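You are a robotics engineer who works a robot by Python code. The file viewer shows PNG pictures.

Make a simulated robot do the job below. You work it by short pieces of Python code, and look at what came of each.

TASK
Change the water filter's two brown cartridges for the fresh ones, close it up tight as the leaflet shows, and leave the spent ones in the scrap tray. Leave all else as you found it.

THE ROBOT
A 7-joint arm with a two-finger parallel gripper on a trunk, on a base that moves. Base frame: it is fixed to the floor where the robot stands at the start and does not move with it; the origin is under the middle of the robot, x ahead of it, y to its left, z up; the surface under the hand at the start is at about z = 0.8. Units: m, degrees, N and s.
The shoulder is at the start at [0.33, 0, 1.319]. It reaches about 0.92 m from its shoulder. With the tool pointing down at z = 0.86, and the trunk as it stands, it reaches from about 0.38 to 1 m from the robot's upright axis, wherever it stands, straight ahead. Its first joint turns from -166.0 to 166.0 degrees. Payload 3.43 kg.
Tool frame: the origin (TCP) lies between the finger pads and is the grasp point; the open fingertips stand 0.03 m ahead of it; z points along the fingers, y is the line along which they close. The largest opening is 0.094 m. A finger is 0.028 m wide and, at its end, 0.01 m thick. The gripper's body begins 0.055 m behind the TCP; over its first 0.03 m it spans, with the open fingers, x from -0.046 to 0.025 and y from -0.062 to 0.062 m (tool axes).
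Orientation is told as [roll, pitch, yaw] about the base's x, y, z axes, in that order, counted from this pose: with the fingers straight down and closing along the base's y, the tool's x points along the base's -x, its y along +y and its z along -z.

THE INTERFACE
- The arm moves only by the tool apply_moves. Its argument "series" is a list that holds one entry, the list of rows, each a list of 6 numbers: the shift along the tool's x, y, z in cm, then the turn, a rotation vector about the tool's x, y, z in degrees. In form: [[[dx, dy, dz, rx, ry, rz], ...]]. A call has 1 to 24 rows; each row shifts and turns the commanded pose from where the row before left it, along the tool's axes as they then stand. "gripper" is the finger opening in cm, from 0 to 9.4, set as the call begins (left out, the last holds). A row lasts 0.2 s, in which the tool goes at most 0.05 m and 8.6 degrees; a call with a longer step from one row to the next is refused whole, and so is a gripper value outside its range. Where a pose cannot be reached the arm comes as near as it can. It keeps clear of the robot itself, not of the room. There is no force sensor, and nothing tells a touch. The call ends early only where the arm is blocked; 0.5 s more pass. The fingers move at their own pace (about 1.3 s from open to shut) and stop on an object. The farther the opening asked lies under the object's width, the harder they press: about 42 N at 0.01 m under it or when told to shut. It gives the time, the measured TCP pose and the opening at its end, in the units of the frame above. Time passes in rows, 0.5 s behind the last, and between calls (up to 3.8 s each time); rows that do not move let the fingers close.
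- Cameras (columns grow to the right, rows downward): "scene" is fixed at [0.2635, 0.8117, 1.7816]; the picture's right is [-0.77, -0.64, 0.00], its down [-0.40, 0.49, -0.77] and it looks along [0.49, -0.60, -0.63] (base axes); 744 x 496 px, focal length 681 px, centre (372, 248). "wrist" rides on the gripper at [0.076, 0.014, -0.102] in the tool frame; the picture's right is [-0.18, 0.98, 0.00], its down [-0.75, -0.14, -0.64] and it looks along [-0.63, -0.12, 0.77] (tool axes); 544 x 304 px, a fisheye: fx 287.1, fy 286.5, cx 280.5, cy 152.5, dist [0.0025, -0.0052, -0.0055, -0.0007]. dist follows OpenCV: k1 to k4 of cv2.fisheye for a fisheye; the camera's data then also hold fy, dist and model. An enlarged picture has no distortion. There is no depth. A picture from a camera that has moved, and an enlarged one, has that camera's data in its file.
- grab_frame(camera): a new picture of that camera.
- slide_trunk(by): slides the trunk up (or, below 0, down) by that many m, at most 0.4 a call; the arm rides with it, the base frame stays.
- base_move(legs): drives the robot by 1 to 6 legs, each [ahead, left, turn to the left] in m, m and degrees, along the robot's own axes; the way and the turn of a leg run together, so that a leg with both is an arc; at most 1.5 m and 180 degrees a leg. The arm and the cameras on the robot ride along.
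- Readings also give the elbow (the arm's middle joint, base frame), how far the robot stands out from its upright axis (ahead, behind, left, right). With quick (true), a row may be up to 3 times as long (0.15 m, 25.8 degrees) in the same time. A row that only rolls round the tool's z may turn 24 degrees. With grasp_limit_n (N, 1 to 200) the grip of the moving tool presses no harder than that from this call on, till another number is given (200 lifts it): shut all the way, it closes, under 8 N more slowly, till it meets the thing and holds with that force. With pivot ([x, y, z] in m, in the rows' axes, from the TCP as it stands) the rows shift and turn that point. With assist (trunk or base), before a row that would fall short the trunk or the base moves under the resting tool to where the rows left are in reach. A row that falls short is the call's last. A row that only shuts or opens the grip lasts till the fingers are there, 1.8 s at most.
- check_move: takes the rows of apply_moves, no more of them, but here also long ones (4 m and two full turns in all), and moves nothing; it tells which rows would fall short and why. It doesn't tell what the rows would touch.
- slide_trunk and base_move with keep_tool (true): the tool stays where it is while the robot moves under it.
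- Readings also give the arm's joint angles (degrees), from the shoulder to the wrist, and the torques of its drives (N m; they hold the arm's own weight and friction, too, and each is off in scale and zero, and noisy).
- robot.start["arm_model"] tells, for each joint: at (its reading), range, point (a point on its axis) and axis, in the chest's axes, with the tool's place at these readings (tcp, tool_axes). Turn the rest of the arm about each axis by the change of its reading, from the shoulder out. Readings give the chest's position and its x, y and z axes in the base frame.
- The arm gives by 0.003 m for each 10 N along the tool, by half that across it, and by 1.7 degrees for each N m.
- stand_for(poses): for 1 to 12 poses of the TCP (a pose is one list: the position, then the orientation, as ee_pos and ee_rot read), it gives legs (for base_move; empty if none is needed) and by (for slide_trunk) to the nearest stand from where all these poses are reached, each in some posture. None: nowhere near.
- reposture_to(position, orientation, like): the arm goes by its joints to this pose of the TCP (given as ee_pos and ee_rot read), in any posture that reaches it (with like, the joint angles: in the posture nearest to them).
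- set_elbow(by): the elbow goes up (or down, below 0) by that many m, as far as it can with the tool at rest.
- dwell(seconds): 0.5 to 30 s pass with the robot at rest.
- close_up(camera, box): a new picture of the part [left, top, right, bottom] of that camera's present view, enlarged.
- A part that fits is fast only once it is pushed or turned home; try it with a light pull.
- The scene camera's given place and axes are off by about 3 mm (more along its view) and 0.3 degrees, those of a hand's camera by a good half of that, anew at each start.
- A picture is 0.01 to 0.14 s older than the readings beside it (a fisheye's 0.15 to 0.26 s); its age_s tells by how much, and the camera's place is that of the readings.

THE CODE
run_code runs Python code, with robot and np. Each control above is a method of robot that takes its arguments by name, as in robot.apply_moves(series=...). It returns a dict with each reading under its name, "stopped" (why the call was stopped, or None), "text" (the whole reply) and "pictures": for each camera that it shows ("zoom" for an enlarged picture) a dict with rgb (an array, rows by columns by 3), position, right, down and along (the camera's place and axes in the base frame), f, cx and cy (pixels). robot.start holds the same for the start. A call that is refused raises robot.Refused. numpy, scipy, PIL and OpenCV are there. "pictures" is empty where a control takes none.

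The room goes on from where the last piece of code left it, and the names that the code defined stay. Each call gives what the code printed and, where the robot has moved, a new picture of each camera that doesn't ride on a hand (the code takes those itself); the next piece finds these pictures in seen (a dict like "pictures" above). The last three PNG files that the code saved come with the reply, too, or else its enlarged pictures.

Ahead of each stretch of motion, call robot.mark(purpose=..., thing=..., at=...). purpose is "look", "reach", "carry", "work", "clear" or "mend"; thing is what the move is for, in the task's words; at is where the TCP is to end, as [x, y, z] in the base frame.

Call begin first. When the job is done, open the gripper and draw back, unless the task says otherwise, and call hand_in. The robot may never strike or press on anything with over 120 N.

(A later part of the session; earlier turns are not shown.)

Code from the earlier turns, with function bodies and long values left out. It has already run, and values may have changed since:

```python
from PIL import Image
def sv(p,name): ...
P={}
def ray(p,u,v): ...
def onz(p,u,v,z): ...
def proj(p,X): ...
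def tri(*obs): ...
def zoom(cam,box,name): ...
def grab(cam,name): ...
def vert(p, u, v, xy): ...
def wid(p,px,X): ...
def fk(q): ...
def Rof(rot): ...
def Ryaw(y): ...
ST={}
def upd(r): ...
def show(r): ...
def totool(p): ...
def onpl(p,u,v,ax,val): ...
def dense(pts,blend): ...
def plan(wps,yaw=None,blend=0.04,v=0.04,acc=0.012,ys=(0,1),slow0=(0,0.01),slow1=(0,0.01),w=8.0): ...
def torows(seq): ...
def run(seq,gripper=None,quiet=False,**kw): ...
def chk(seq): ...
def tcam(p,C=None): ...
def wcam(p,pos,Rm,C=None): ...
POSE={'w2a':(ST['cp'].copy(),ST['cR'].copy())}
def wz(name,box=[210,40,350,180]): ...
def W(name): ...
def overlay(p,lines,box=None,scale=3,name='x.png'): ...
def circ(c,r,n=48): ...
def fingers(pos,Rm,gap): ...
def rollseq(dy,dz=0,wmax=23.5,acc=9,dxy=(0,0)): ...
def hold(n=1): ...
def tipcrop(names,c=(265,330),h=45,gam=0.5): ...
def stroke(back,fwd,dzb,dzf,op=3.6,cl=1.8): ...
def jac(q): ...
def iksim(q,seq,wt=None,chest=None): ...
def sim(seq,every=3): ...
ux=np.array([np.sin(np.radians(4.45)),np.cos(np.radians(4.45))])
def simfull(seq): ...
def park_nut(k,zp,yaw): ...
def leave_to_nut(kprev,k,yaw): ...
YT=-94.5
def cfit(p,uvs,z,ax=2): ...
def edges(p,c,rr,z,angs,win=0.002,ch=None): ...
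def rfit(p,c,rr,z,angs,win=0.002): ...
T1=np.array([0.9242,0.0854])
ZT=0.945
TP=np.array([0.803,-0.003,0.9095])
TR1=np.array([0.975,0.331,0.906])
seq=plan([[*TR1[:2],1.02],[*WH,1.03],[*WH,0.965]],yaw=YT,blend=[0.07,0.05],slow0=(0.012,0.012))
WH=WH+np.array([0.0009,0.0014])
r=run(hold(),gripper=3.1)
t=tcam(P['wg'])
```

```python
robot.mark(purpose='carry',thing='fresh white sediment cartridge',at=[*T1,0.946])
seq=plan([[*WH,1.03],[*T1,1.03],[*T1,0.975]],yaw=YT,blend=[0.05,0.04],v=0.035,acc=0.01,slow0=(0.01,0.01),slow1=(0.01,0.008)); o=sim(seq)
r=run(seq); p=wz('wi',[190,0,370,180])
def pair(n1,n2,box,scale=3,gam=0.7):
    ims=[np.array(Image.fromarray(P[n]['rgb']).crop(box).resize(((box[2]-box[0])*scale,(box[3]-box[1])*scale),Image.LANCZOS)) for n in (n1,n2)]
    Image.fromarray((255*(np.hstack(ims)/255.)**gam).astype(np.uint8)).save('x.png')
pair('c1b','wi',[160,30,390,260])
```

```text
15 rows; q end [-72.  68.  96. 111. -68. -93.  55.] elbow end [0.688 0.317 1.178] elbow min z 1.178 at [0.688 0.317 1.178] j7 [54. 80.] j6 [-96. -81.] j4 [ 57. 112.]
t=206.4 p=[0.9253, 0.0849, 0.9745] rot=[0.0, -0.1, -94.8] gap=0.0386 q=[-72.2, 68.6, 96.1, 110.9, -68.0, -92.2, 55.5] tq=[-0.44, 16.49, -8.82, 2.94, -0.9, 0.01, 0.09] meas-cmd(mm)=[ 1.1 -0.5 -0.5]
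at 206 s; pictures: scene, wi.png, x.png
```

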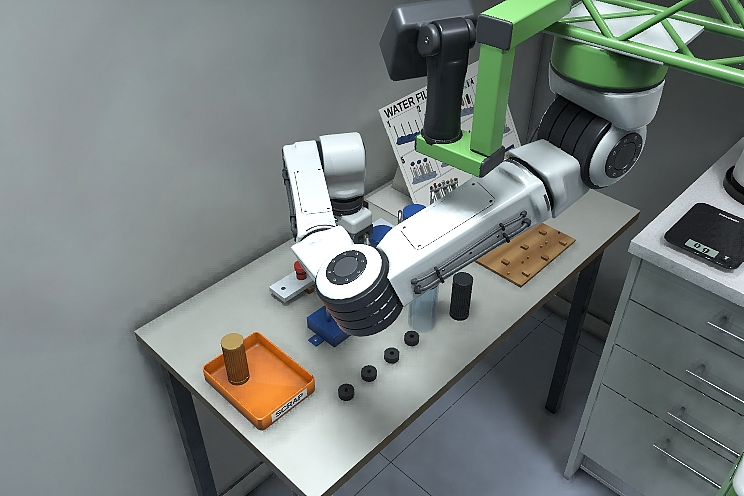

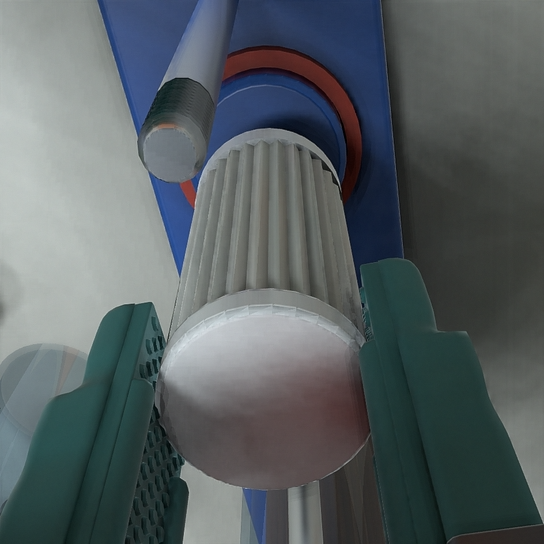

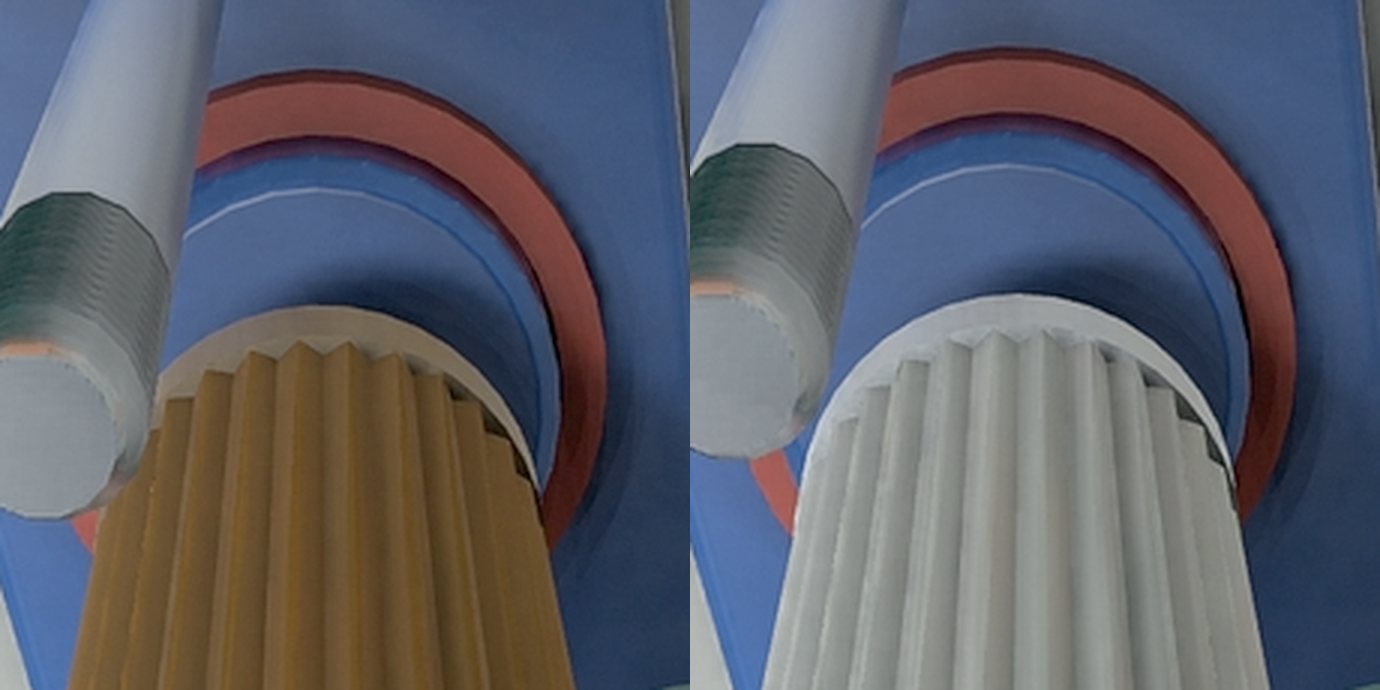

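```python
def seat(name,zb,c0=(0,0)):
    t=tcam(P[name])
    a1=rfit(t,c0,0.0298,zb+0.012,np.arange(0,115,5),0.0015)
    return a1
for n in ('c1b','wi'):
    t=tcam(P[n])
    print(n,'ring outer bottom',rfit(t,(0.001,-0.0005),0.030,0.146,np.arange(-10,60,4),0.002))
    print(n,'ring outer top',rfit(t,(0.001,-0.0005),0.030,0.141,np.arange(70,125,4),0.002))
print('rod c1b',onpl(tcam(P['c1b']),169,173,2,-0.013),'wi',onpl(tcam(P['wi']),168,153,2,-0.013), 'c1a',onpl(tcam(P['c1a']),136,232,2,-0.043),'t1a',onpl(tcam(P['t1a']),136,228,2,-0.043))
t=tcam(P['wi'])
overlay(t,[(circ([0.0,-0.0005,0.105],0.02),(255,255,0)),(circ([0.0025,-0.0005,0.141],0.030),(0,255,0)),(circ([0.0025,-0.0005,0.133],0.0225),(0,255,255))],box=[160,30,390,260],scale=4)
```

```text
c1b ring outer bottom (array([ 0.0043, -0.0004]), np.float64(0.02607), 0.00015, 13)
c1b ring outer top (array([ 0.0003, -0.0001]), np.float64(0.02895), 7e-05, 13)
wi ring outer bottom (array([0.0057, 0.0001]), np.float64(0.02651), 0.00015, 14)
wi ring outer top (array([0.0026, 0.0006]), np.float64(0.02846), 6e-05, 14)
rod c1b [ 0.0505 -0.0018 -0.013 ] wi [ 0.0527 -0.0013 -0.013 ] c1a [ 0.0503 -0.0012 -0.043 ] t1a [ 0.0506 -0.0011 -0.043 ]
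at 206 s; pictures: x.png
```

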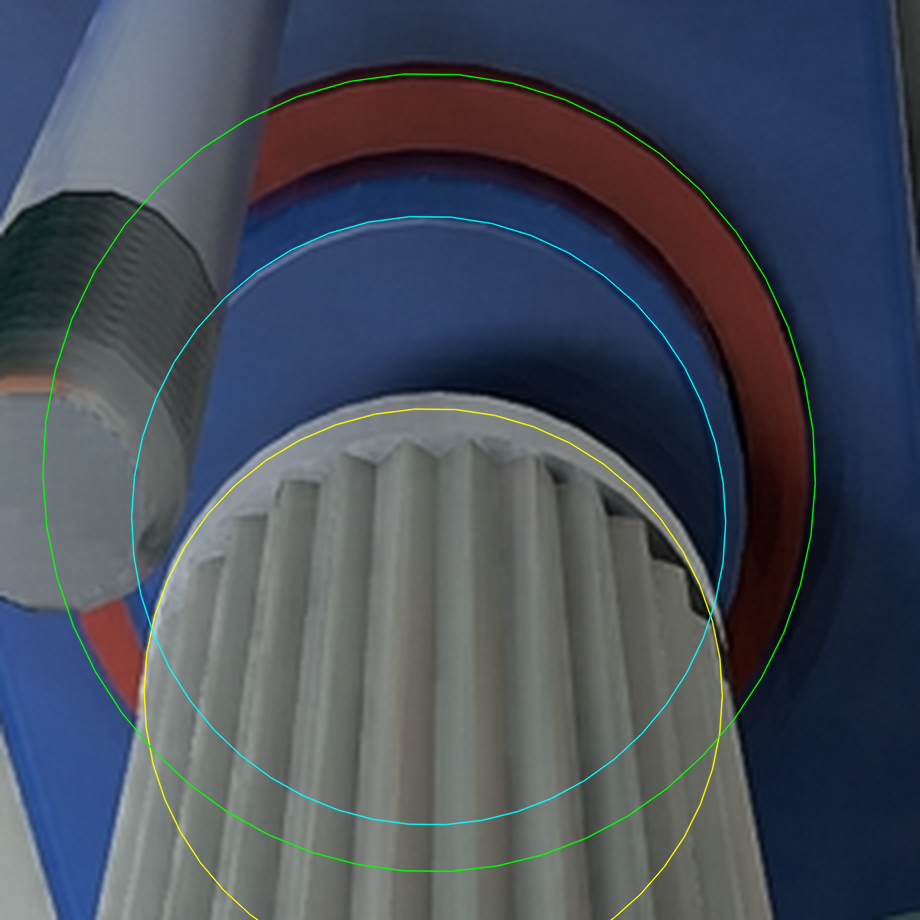

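```python
ST['cp']=ST['cp']-np.array([0.0,0.0016,0])
r=run(plan([[*T1,0.969],[*T1,0.9415]],blend=0.003,v=0.006))
p=wz('wj',[190,20,370,200]); pair('c1a','wj',[60,0,400,340],scale=2)
```

```text
t=207.9 p=[0.9237, 0.087, 0.9497] rot=[0.1, -0.1, -94.8] gap=0.0386 q=[-72.9, 66.6, 98.5, 109.1, -65.4, -90.1, 56.9] tq=[0.02, 11.57, -2.89, -0.09, 0.71, 0.19, 0.03] meas-cmd(mm)=[-0.5  1.6  8.2]
at 208 s; pictures: scene, wj.png, x.png
```

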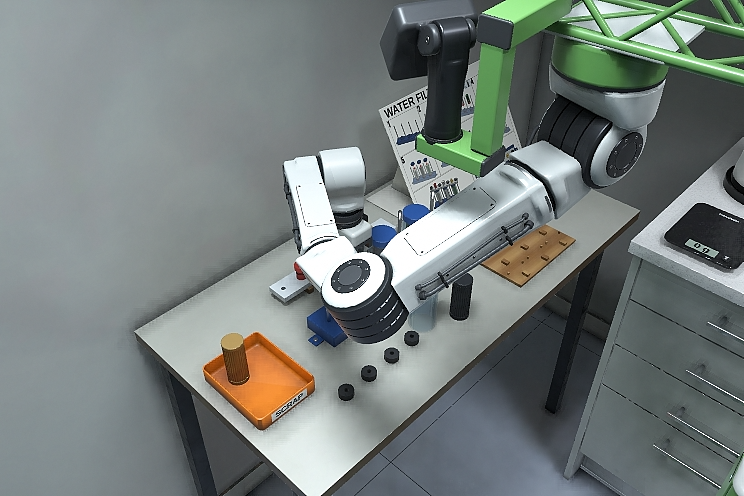

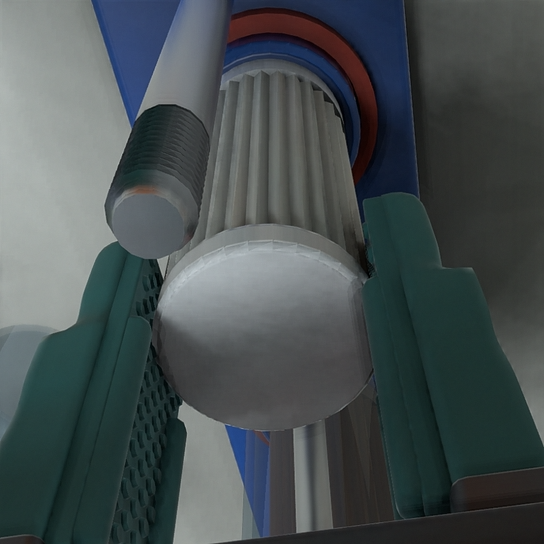

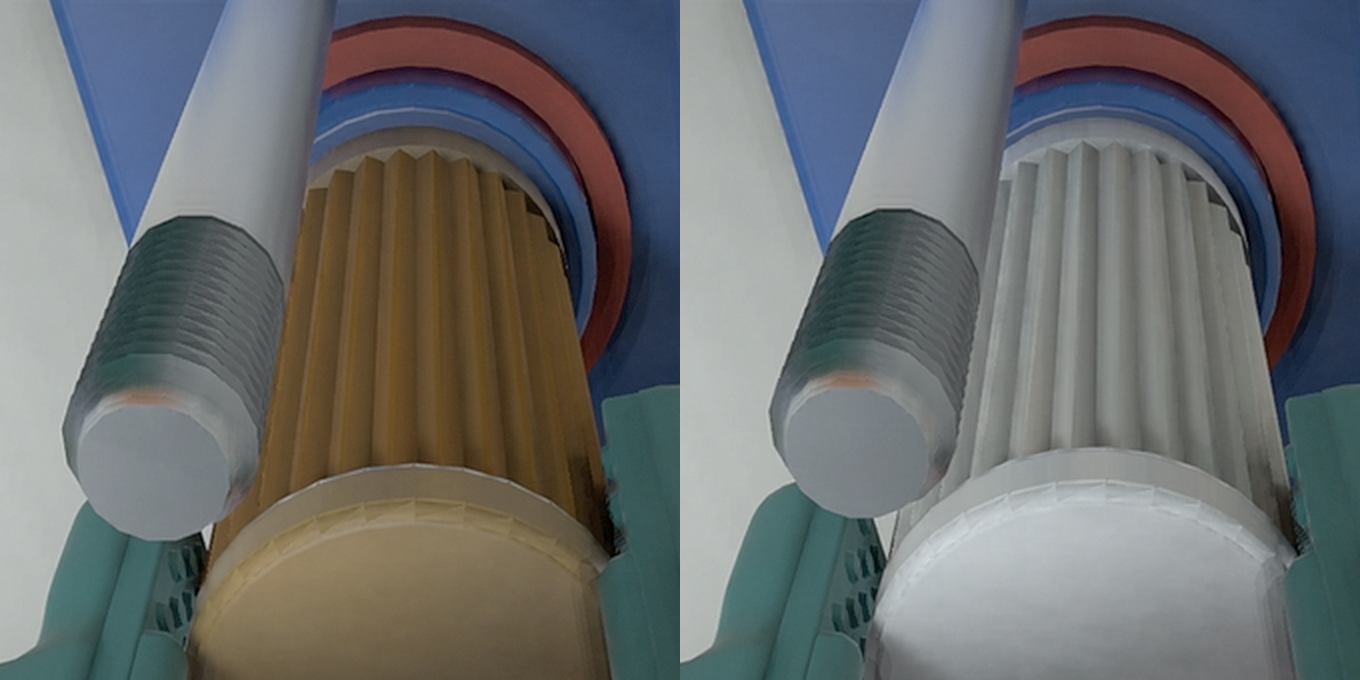

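```python
for n in ('c1a','wj'):
    t=tcam(P[n]); print(n)
    zr={'c1a':-0.043,'wj':-0.038}[n]; c0=onpl(t,*{'c1a':(136,235),'wj':(147,225)}[n],2,zr)[:2]
    for dz in (-0.002,0,0.002):
        c0=onpl(t,*{'c1a':(136,235),'wj':(147,225)}[n],2,zr+dz)[:2]
        print('  rod tip',zr+dz,rfit(t,c0,0.003,zr+dz,np.arange(100,260,6),0.0005))
A=np.hstack([P['c1a']['rgb'][200:470,130:400],P['wj']['rgb'][200:470,130:400]]); Image.fromarray((255*(A/255.)**0.6).astype(np.uint8)).resize((1620,810),Image.LANCZOS).save('x.png')
p=wz('wk',[240,15,320,95])
```

```text
c1a
  rod tip -0.045 (array([ 0.0507, -0.0006]), np.float64(0.00304), 0.00011, 27)
  rod tip -0.043 (array([ 0.0499, -0.0013]), np.float64(0.00316), 3e-05, 23)
  rod tip -0.040999999999999995 (array([ 0.0489, -0.0019]), np.float64(0.00326), 3e-05, 23)
wj
  rod tip -0.04 (array([ 0.0492, -0.0008]), np.float64(0.00319), 4e-05, 23)
  rod tip -0.038 (array([ 0.0483, -0.0014]), np.float64(0.00329), 4e-05, 23)
  rod tip -0.036 (array([ 0.0474, -0.0019]), np.float64(0.00342), 4e-05, 24)
at 208 s; pictures: x.png, wk.png
```

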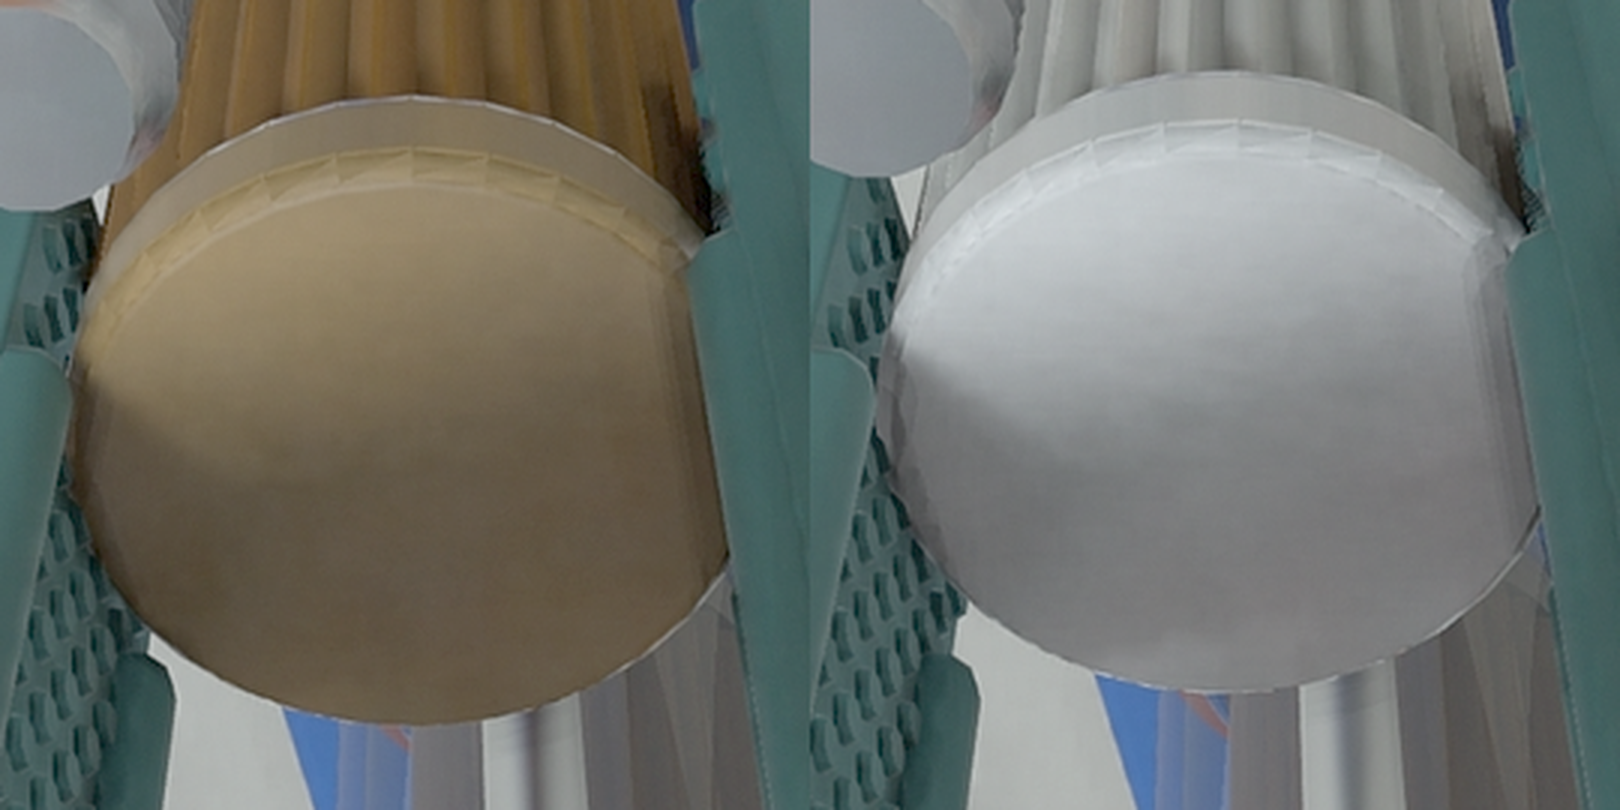

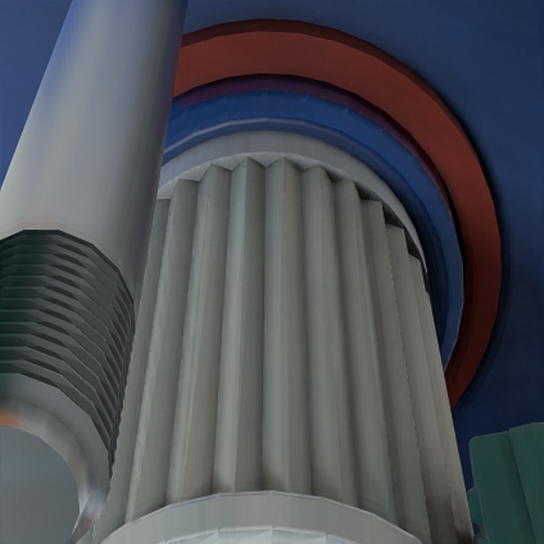

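```python
robot.mark(purpose='clear',thing='fresh white sediment cartridge',at=[*T1,1.02])
r=run(hold(),gripper=7.0); p=wz('wl',[190,20,370,200])
seq=plan([[*T1,1.07],[*TP[:2],1.06],[*TP[:2],0.985]],yaw=YT,blend=[0.045,0.06],slow0=(0.012,0.012)); sim(seq)
for (p_,y_) in seq: print(np.round(p_,3))
robot.mark(purpose='reach',thing='sediment tube with its cap',at=[*TP[:2],0.909])
r=run(seq); p=wz('t1e',[190,0,370,180]); w=grab('wrist','t1ef')
t=tcam(P['t1e'])
for z in (0.060,0.062,0.064): print('cap',z,rfit(t,(0,0),0.028,z,np.arange(70,291,7),0.002))
```

```text
t=208.9 p=[0.9235, 0.0868, 0.9407] rot=[0.0, -0.1, -94.8] gap=0.0703 q=[-73.0, 66.2, 99.1, 108.6, -64.7, -89.5, 57.2] tq=[-0.55, 16.28, -8.15, 3.47, -0.83, -0.03, 0.05] meas-cmd(mm)=[-0.7  1.4 -0.8]
12 rows; q end [-72.  66. 103. 135. -64. -98.  30.] elbow end [0.689 0.306 1.161] elbow min z 1.161 at [0.689 0.306 1.161] j7 [28. 56.] j6 [-102.  -90.] j4 [109. 137.]
[0.924 0.085 0.949]
[0.924 0.085 0.962]
[0.924 0.085 0.985]
[0.924 0.085 1.018]
[0.918 0.081 1.054]
[0.89  0.061 1.067]
[0.86  0.039 1.065]
[0.83  0.017 1.058]
[0.809 0.001 1.035]
[ 0.803 -0.003  1.008]
[ 0.803 -0.003  0.991]
[ 0.803 -0.003  0.985]
t=211.6 p=[0.8047, -0.002, 0.9862] rot=[0.0, -0.1, -94.8] gap=0.0703 q=[-69.8, 70.0, 104.5, 134.8, -65.9, -94.2, 28.1] tq=[0.23, 13.1, -6.27, 3.54, -0.86, 0.02, 0.06] meas-cmd(mm)=[1.7 1.  1.2]
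cap 0.06 (array([ 0.0002, -0.0005]), np.float64(0.0281), 0.00067, 32)
cap 0.062 (array([-0.0001, -0.0011]), np.float64(0.0278), 0.00067, 32)
cap 0.064 (array([ 0.0017, -0.0024]), np.float64(0.02802), 5e-05, 25)
at 212 s; pictures: scene, wl.png, t1e.png, t1ef.png
```

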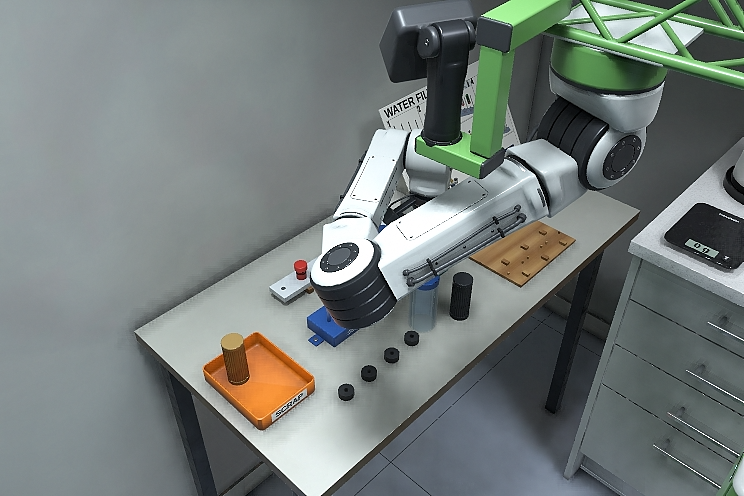

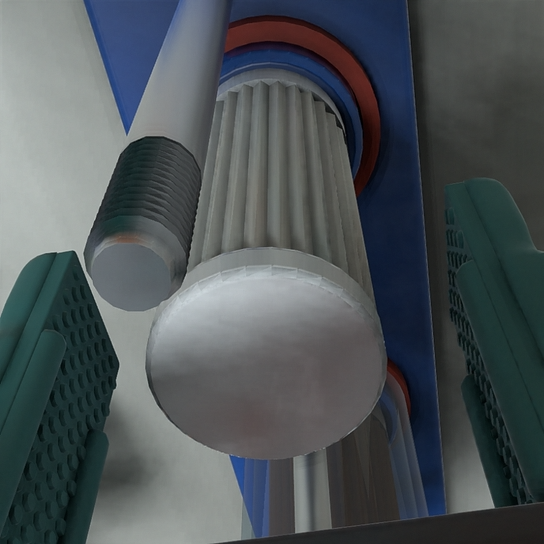

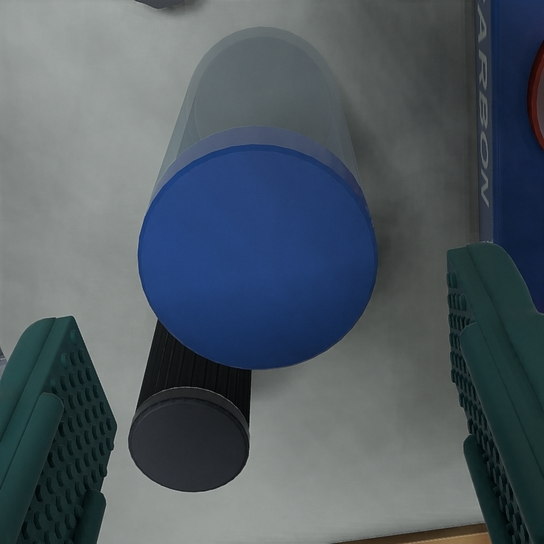

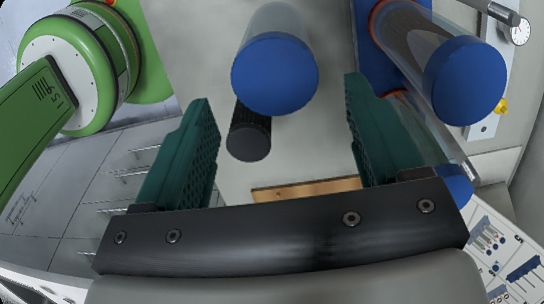

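```python
def tool2base(x,y): return (ST['cR']@np.array([x,y,0]))[:2]
dk=rfit(t,onpl(t,189,443,2,0.091)[:2],0.02,0.091,np.arange(90,271,7),0.0015); print(dk); DK=ST['cp'][:2]+tool2base(*dk[0])+np.array([0.001,0]); print('dark',DK)
TG=TP[:2]+tool2base(0.002,-0.0019)
r=run(plan([[*TG,0.95],[*TG,0.909]],blend=0.01,v=0.028,slow1=(0.02,0.012)))
r=run(hold(),gripper=4.8); p=wz('t1f',[190,20,370,200])
t=tcam(P['t1f']); print(rfit(t,(0,0),0.028,0.110,np.arange(-80,81,8),0.0015))
t=tcam(P['t1c']); print('before',rfit(t,(0,0),0.028,0.110,np.arange(-80,81,8),0.0015))
pair('t1c','t1f',[60,0,480,544],scale=1)
```

```text
(array([-0.0677, -0.0397]), np.float64(0.01954), 8e-05, 25)
dark [ 0.7591 -0.0674]
t=213.1 p=[0.801, 0.0004, 0.9089] rot=[-0.1, -0.3, -94.7] gap=0.0703 q=[-72.5, 65.9, 115.4, 128.9, -55.8, -87.1, 32.2] tq=[-0.57, 13.24, -6.36, 4.09, -0.83, 0.01, 0.04] meas-cmd(mm)=[-0.3  1.3 -0.1]
t=213.9 p=[0.8012, 0.0006, 0.9085] rot=[-0.1, -0.3, -94.7] gap=0.0559 q=[-72.6, 65.9, 115.4, 128.8, -55.8, -87.1, 32.2] tq=[0.25, 12.85, -6.02, 4.69, -0.97, -0.04, 0.06] meas-cmd(mm)=[-0.1  1.5 -0.5]
(array([-0.0011,  0.0005]), np.float64(0.02805), 5e-05, 17)
before (array([0.0001, 0.0002]), np.float64(0.02804), 6e-05, 17)
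at 214 s; pictures: scene, t1f.png, x.png
```

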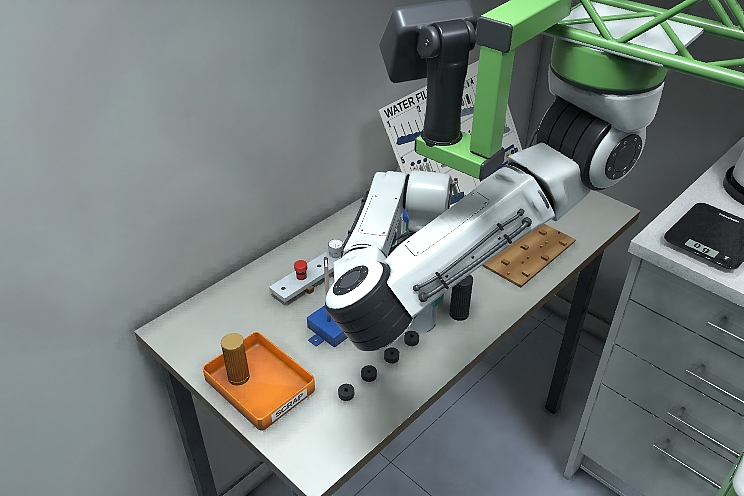

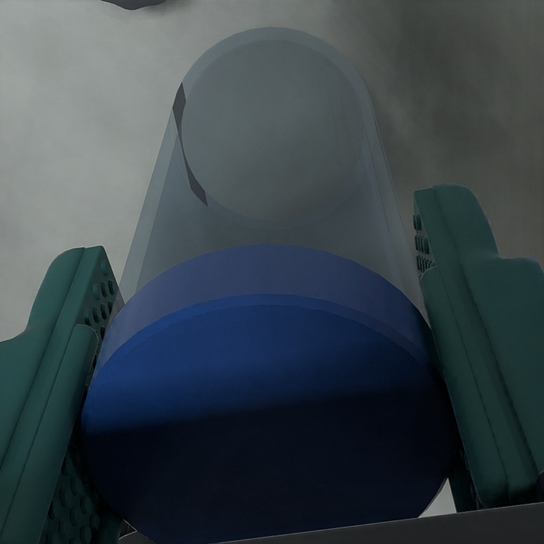

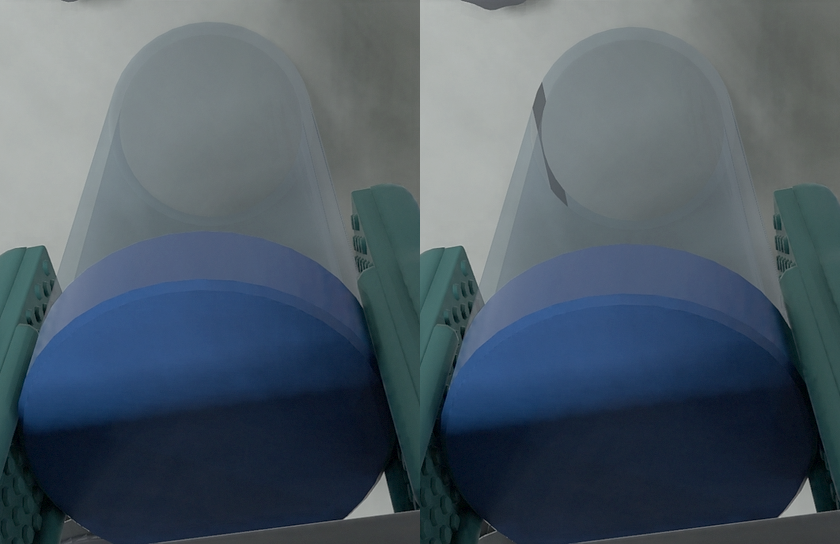

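```python
robot.mark(purpose='carry',thing='sediment tube with its cap',at=[*T1,0.945])
TQ=T1-tool2base(-0.001,0.0003)
seq=plan([[*TG,1.06],[0.85,0.06,1.105],[*TQ,1.105],[*TQ,0.965]],blend=[0.05,0.04,0.028],v=0.032,acc=0.009,slow0=(0.01,0.01),slow1=(0.125,0.017)); sim(seq)
for (p_,y_) in seq: print(np.round(p_,3))
r=run(seq); p=wz('t1g',[190,20,370,200]); pair('t1b','t1g',[160,0,400,240])
```

```text
21 rows; q end [-72.  71.  99. 110. -69. -89.  54.] elbow end [0.692 0.321 1.19 ] elbow min z 1.152 at [0.683 0.307 1.152] j7 [26. 54.] j6 [-100.  -88.] j4 [110. 138.]
[ 0.801 -0.001  0.915]
[ 0.801 -0.001  0.926]
[ 0.801 -0.001  0.945]
[ 0.801 -0.001  0.973]
[ 0.801 -0.001  1.003]
[0.803 0.001 1.034]
[0.811 0.011 1.062]
[0.825 0.029 1.082]
[0.844 0.049 1.096]
[0.869 0.065 1.104]
[0.897 0.077 1.105]
[0.918 0.084 1.097]
[0.924 0.086 1.082]
[0.924 0.086 1.065]
[0.924 0.086 1.049]
[0.924 0.086 1.032]
[0.924 0.086 1.016]
[0.924 0.086 1.   ]
[0.924 0.086 0.983]
[0.924 0.086 0.97 ]
[0.924 0.086 0.965]
t=218.6 p=[0.9256, 0.0891, 0.9656] rot=[-0.1, -0.2, -94.7] gap=0.0559 q=[-71.6, 72.1, 100.0, 109.9, -69.9, -87.0, 54.5] tq=[-0.29, 17.59, -9.42, 2.99, -0.99, -0.08, 0.05] meas-cmd(mm)=[1.6 2.7 0.6]
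at 219 s; pictures: scene, t1g.png, x.png
```

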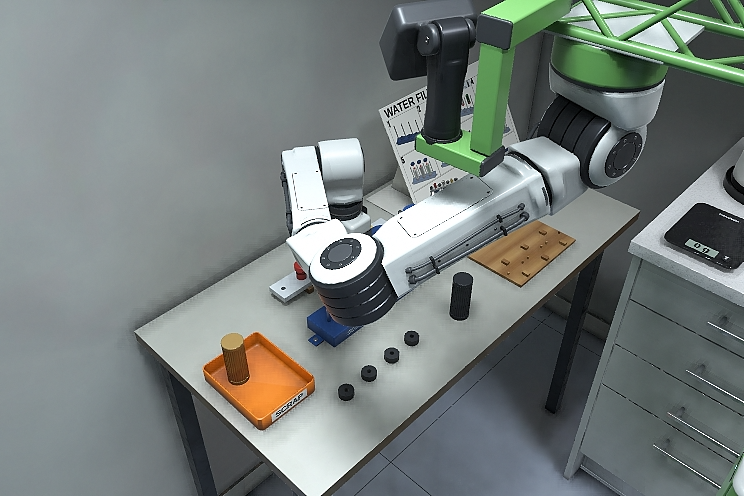

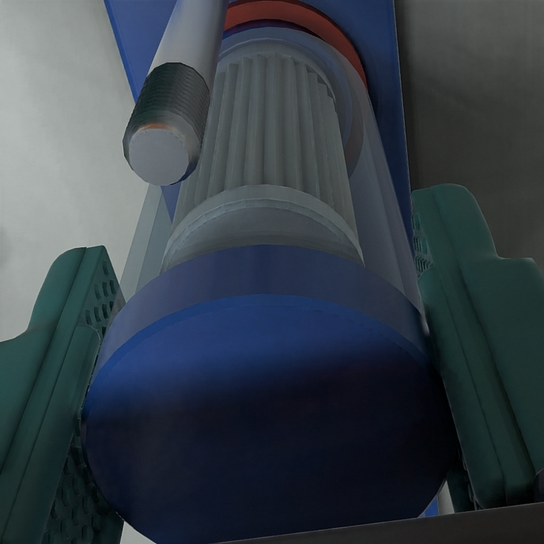

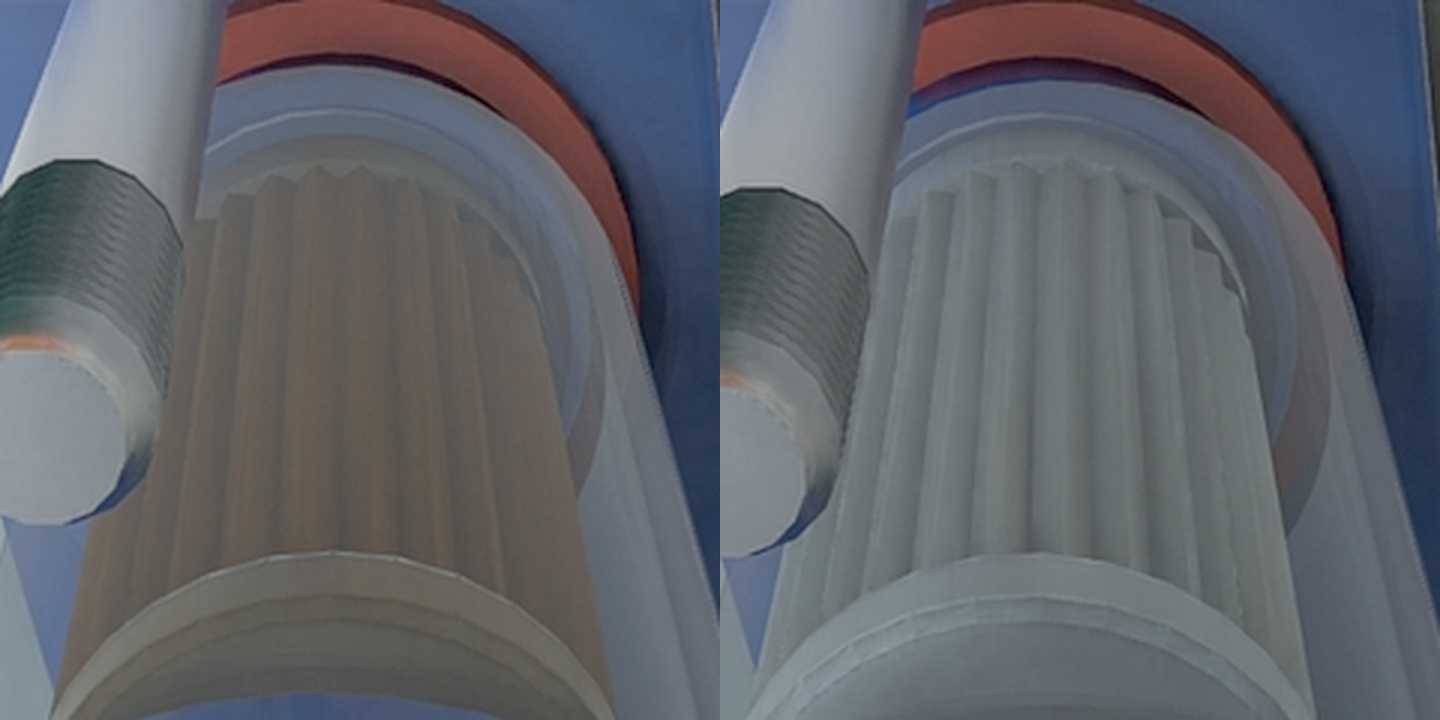

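```python
TQ=ST['cp'][:2]+tool2base(0.0010,-0.0016)
r=run(plan([[*TQ,0.960],[*TQ,0.9405]],blend=0.003,v=0.006))
p=wz('t1i',[190,20,370,200]); pair('t1a','t1i',[60,0,420,360],scale=2)
```

```text
t=219.8 p=[0.924, 0.0881, 0.945] rot=[-0.1, -0.3, -94.7] gap=0.0559 q=[-72.1, 70.5, 101.9, 108.7, -67.8, -85.5, 55.4] tq=[0.61, 13.41, -4.68, 1.32, -0.38, -0.04, 0.02] meas-cmd(mm)=[1.5 0.6 4.5]
at 220 s; pictures: scene, t1i.png, x.png
```

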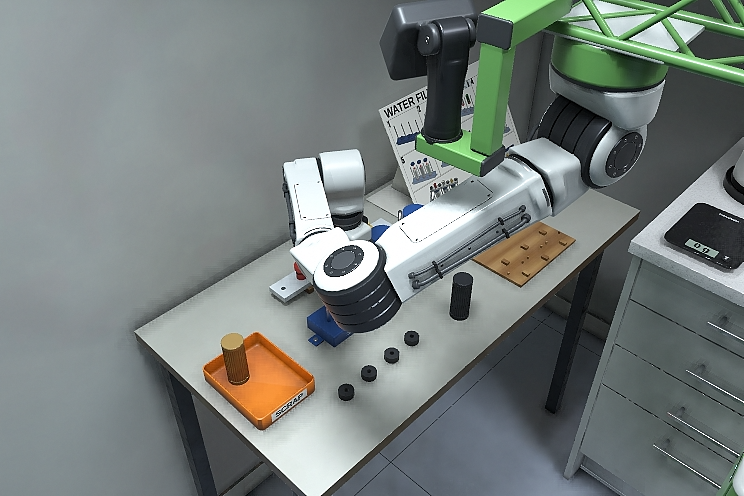

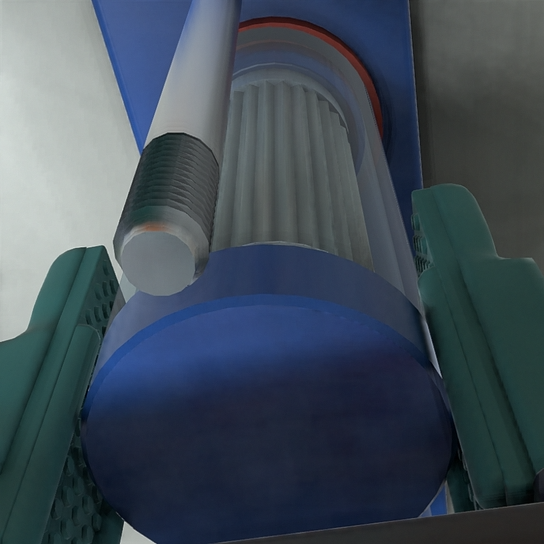

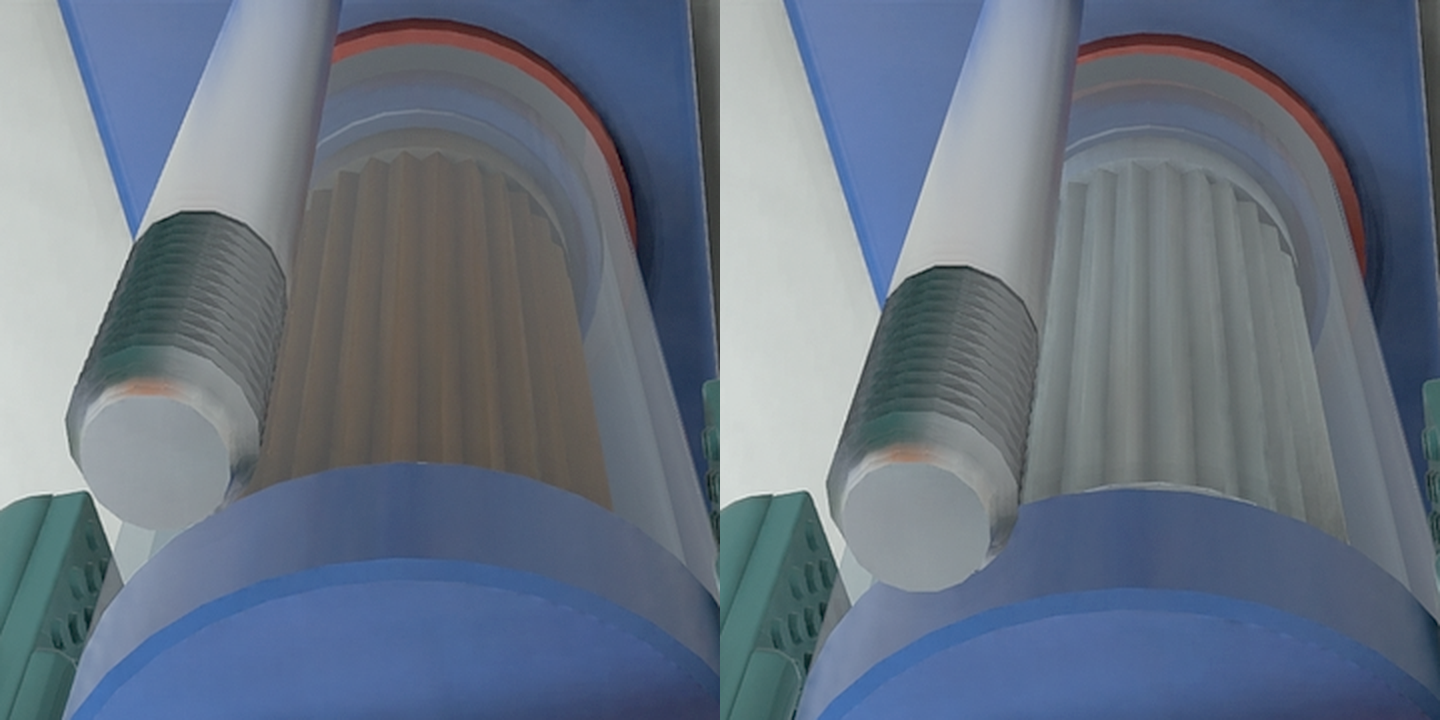

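```python
robot.mark(purpose='clear',thing='sediment tube with its cap',at=[*T1,1.0])
r=run(hold(),gripper=7.2); p=wz('t1j',[190,20,370,200])
T2=T1-0.1*ux; print(T2)
seq=plan([[*ST['cp'][:2],1.035],[*T2,1.035],[*T2,1.005]],blend=[0.04,0.025],v=0.03,slow0=(0.012,0.012)); sim(seq)
robot.mark(purpose='reach',thing='carbon tube with its cap',at=[*T2,0.945])
r=run(seq); p=wz('t2h',[190,0,370,180])
t=tcam(P['t2h'])
for z in (0.045,0.047): print('cap',z,rfit(t,(0,0),0.028,z,np.arange(70,291,7),0.002))
```

```text
t=220.6 p=[0.9222, 0.0881, 0.9395] rot=[-0.1, -0.3, -94.6] gap=0.0719 q=[-72.2, 70.1, 102.4, 108.5, -67.4, -85.3, 55.4] tq=[0.52, 16.49, -8.17, 3.22, -0.88, -0.01, -0.02] meas-cmd(mm)=[-0.3  0.6 -1. ]
[ 0.9164 -0.0143]
10 rows; q end [-58.  73.  96. 116. -72. -93.  37.] elbow end [0.766 0.28  1.206] elbow min z 1.19 at [0.69  0.319 1.19 ] j7 [36. 55.] j6 [-94. -86.] j4 [109. 117.]
t=223.0 p=[0.9147, -0.0117, 1.0043] rot=[-0.1, -0.3, -94.6] gap=0.0719 q=[-58.4, 72.5, 95.3, 115.9, -72.1, -92.9, 36.9] tq=[-0.53, 16.08, -8.45, 2.24, -0.87, 0.0, 0.09] meas-cmd(mm)=[-1.7  2.6 -0.7]
cap 0.045 (array([0.0007, 0.0003]), np.float64(0.02839), 0.00015, 26)
cap 0.047 (array([-0.0003,  0.    ]), np.float64(0.02874), 0.00017, 26)
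at 223 s; pictures: scene, t1j.png, t2h.png
```

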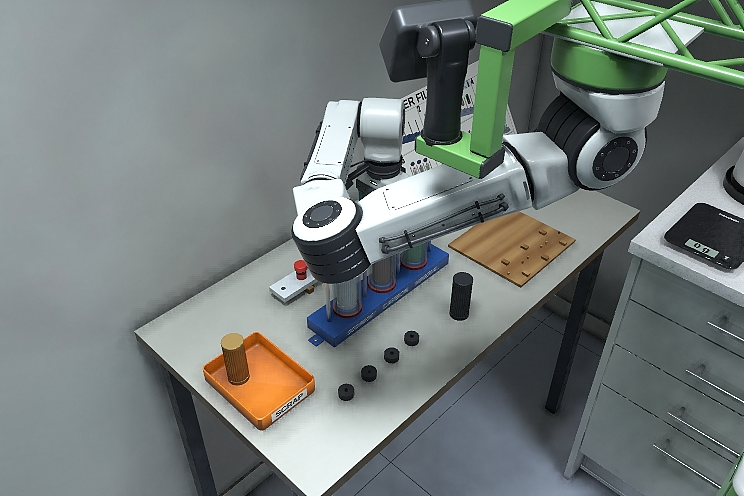

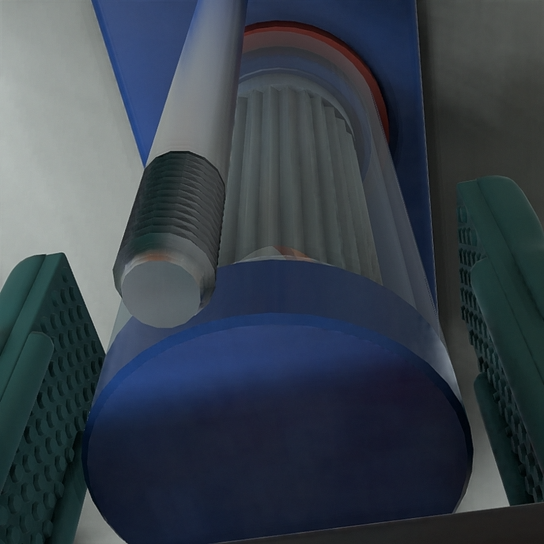

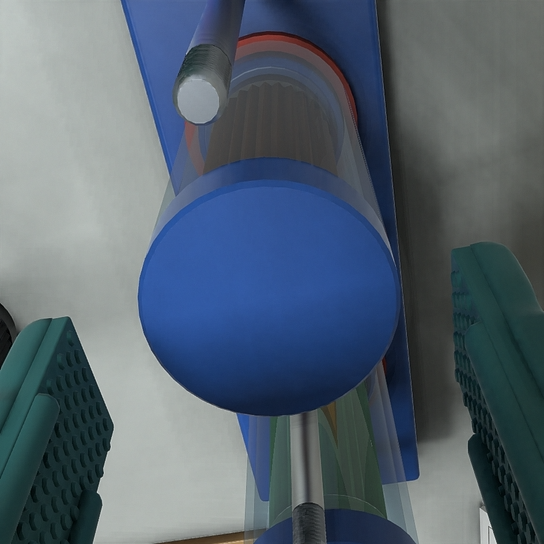

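```python
T2=T2+tool2base(0.0007,0.0003)
r=run(plan([[*T2,ZT]],v=0.028,slow1=(0.02,0.012)))
robot.mark(purpose='carry',thing='carbon tube with its cap',at=[*TP[:2],0.908])
r=run(hold(),gripper=4.8); p=wz('t2a',[190,20,370,200])
TP[2]=0.9075
seq=plan([[*T2,1.10],[*TP[:2],1.09],TP],blend=[0.028,0.07],v=0.032,acc=0.01,slow0=(0.11,0.018),slow1=(0.014,0.005))
seq=[(np.r_[T2,ZT+0.003],YT),(np.r_[T2,ZT+0.010],YT)]+[s for s in seq if not (s[0][2]<ZT+0.015 and s[0][0]>0.9)]
sim(seq)
for (p_,y_) in seq: print(np.round(p_,3))
r=run(seq); p=wz('t2c',[190,20,370,200])
t=tcam(P['t2c']); print(rfit(t,(0,0),0.028,0.110,np.arange(-80,81,8),0.0015))
```

```text
t=224.5 p=[0.9182, -0.0127, 0.9456] rot=[-0.1, -0.3, -94.6] gap=0.0719 q=[-59.0, 68.8, 101.3, 112.1, -66.4, -88.0, 39.3] tq=[-0.2, 15.74, -8.06, 3.23, -0.88, 0.06, 0.05] meas-cmd(mm)=[1.4 0.9 0.6]
t=225.2 p=[0.9166, -0.0132, 0.9446] rot=[-0.1, -0.3, -94.7] gap=0.0558 q=[-59.0, 68.7, 101.4, 112.2, -66.3, -88.0, 39.1] tq=[-0.13, 16.37, -8.1, 3.05, -0.89, 0.0, 0.06] meas-cmd(mm)=[-0.2  0.4 -0.4]
22 rows; q end [-71.  66. 116. 128. -56. -87.  31.] elbow end [0.686 0.305 1.153] elbow min z 1.153 at [0.686 0.305 1.153] j7 [24. 39.] j6 [-100.  -87.] j4 [112. 137.]
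[ 0.917 -0.014  0.948]
[ 0.917 -0.014  0.955]
[ 0.917 -0.014  0.967]
[ 0.917 -0.014  0.984]
[ 0.917 -0.014  1.002]
[ 0.917 -0.014  1.019]
[ 0.917 -0.014  1.037]
[ 0.917 -0.014  1.054]
[ 0.917 -0.014  1.076]
[ 0.9   -0.012  1.097]
[ 0.869 -0.009  1.096]
[ 0.84  -0.006  1.088]
[ 0.816 -0.004  1.069]
[ 0.805 -0.003  1.04 ]
[ 0.803 -0.003  1.009]
[ 0.803 -0.003  0.978]
[ 0.803 -0.003  0.95 ]
[ 0.803 -0.003  0.931]
[ 0.803 -0.003  0.921]
[ 0.803 -0.003  0.916]
[ 0.803 -0.003  0.912]
[ 0.803 -0.003  0.908]
t=229.9 p=[0.8035, -0.0008, 0.9098] rot=[-0.1, -0.3, -94.7] gap=0.056 q=[-70.7, 68.0, 116.3, 128.4, -56.7, -84.7, 30.4] tq=[-0.06, 13.25, -5.61, 3.77, -0.37, 0.01, -0.01] meas-cmd(mm)=[0.5 2.2 2.3]
(array([-0.0001, -0.0003]), np.float64(0.02797), 6e-05, 18)
at 230 s; pictures: scene, t2a.png, t2c.png
```

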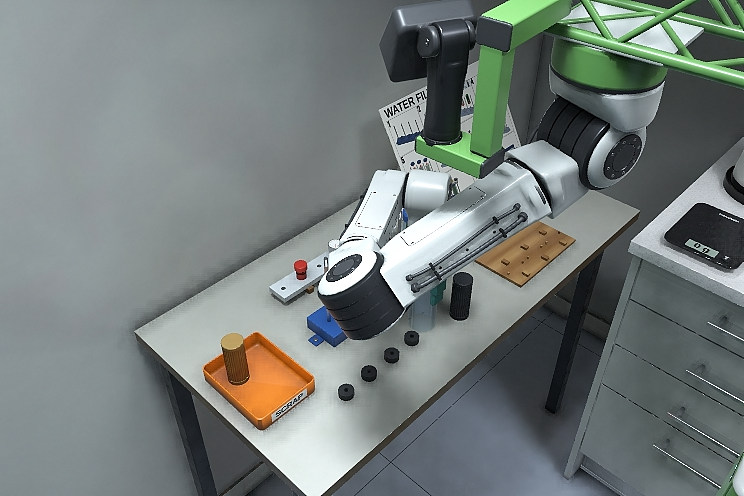

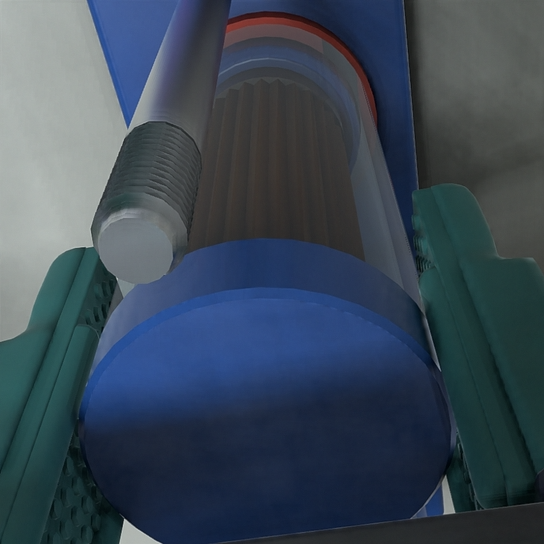

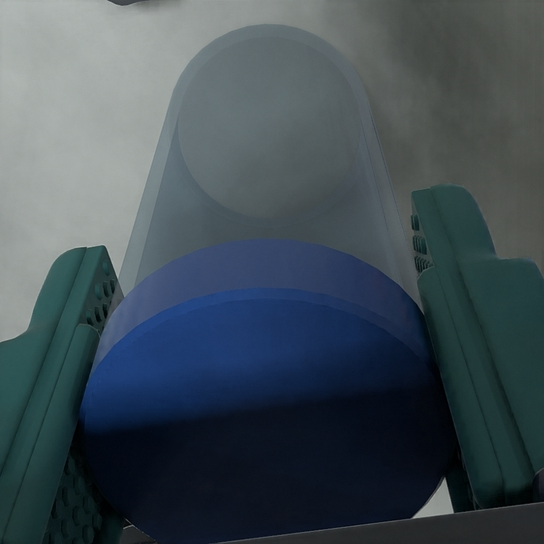

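```python
robot.mark(purpose='clear',thing='carbon tube with its cap',at=[*TP[:2],0.98])
r=run(hold(),gripper=7.0); p=wz('t2d',[190,20,370,200])
seq=plan([[*TP[:2],1.04],[*T2,1.045],[*T2,ZT]],blend=[0.055,0.05],slow0=(0.012,0.012),slow1=(0.03,0.014)); sim(seq)
for (p_,y_) in seq: print(np.round(p_,3))
robot.mark(purpose='reach',thing='spent carbon cartridge',at=[*T2,ZT])
r=run(seq); p=wz('c2h',[190,20,370,200])
t=tcam(P['c2h'])
for z in (0.007,0.009): print('top',z,rfit(t,(0,0),0.02,z,np.arange(110,251,7),0.002))
```

```text
t=230.7 p=[0.8028, -0.0007, 0.9065] rot=[0.0, -0.3, -94.7] gap=0.07 q=[-70.7, 68.0, 116.5, 128.3, -56.5, -84.6, 30.4] tq=[-0.22, 13.79, -6.62, 4.17, -1.0, -0.08, 0.02] meas-cmd(mm)=[-0.2  2.3 -1. ]
13 rows; q end [-58.  70. 102. 112. -67. -86.  38.] elbow end [0.761 0.276 1.185] elbow min z 1.165 at [0.696 0.307 1.165] j7 [25. 38.] j6 [-95. -86.] j4 [112. 135.]
[ 0.803 -0.003  0.915]
[ 0.803 -0.003  0.927]
[ 0.803 -0.003  0.95 ]
[ 0.803 -0.003  0.983]
[ 0.811 -0.004  1.019]
[ 0.84  -0.006  1.04 ]
[ 0.877 -0.01   1.043]
[ 0.909 -0.013  1.027]
[ 0.917 -0.014  0.997]
[ 0.917 -0.014  0.977]
[ 0.917 -0.014  0.964]
[ 0.917 -0.014  0.951]
[ 0.917 -0.014  0.945]
t=233.8 p=[0.9155, -0.0119, 0.9447] rot=[-0.1, -0.3, -94.7] gap=0.07 q=[-59.0, 69.4, 102.1, 112.3, -66.6, -87.1, 38.8] tq=[-0.05, 16.62, -8.48, 3.5, -0.89, -0.05, 0.04] meas-cmd(mm)=[-1.3  1.7 -0.3]
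top 0.007 (array([-0.0022,  0.0004]), np.float64(0.02002), 6e-05, 20)
top 0.009 (array([0.0044, 0.    ]), np.float64(0.02411), 0.00057, 21)
at 234 s; pictures: scene, t2d.png, c2h.png
```

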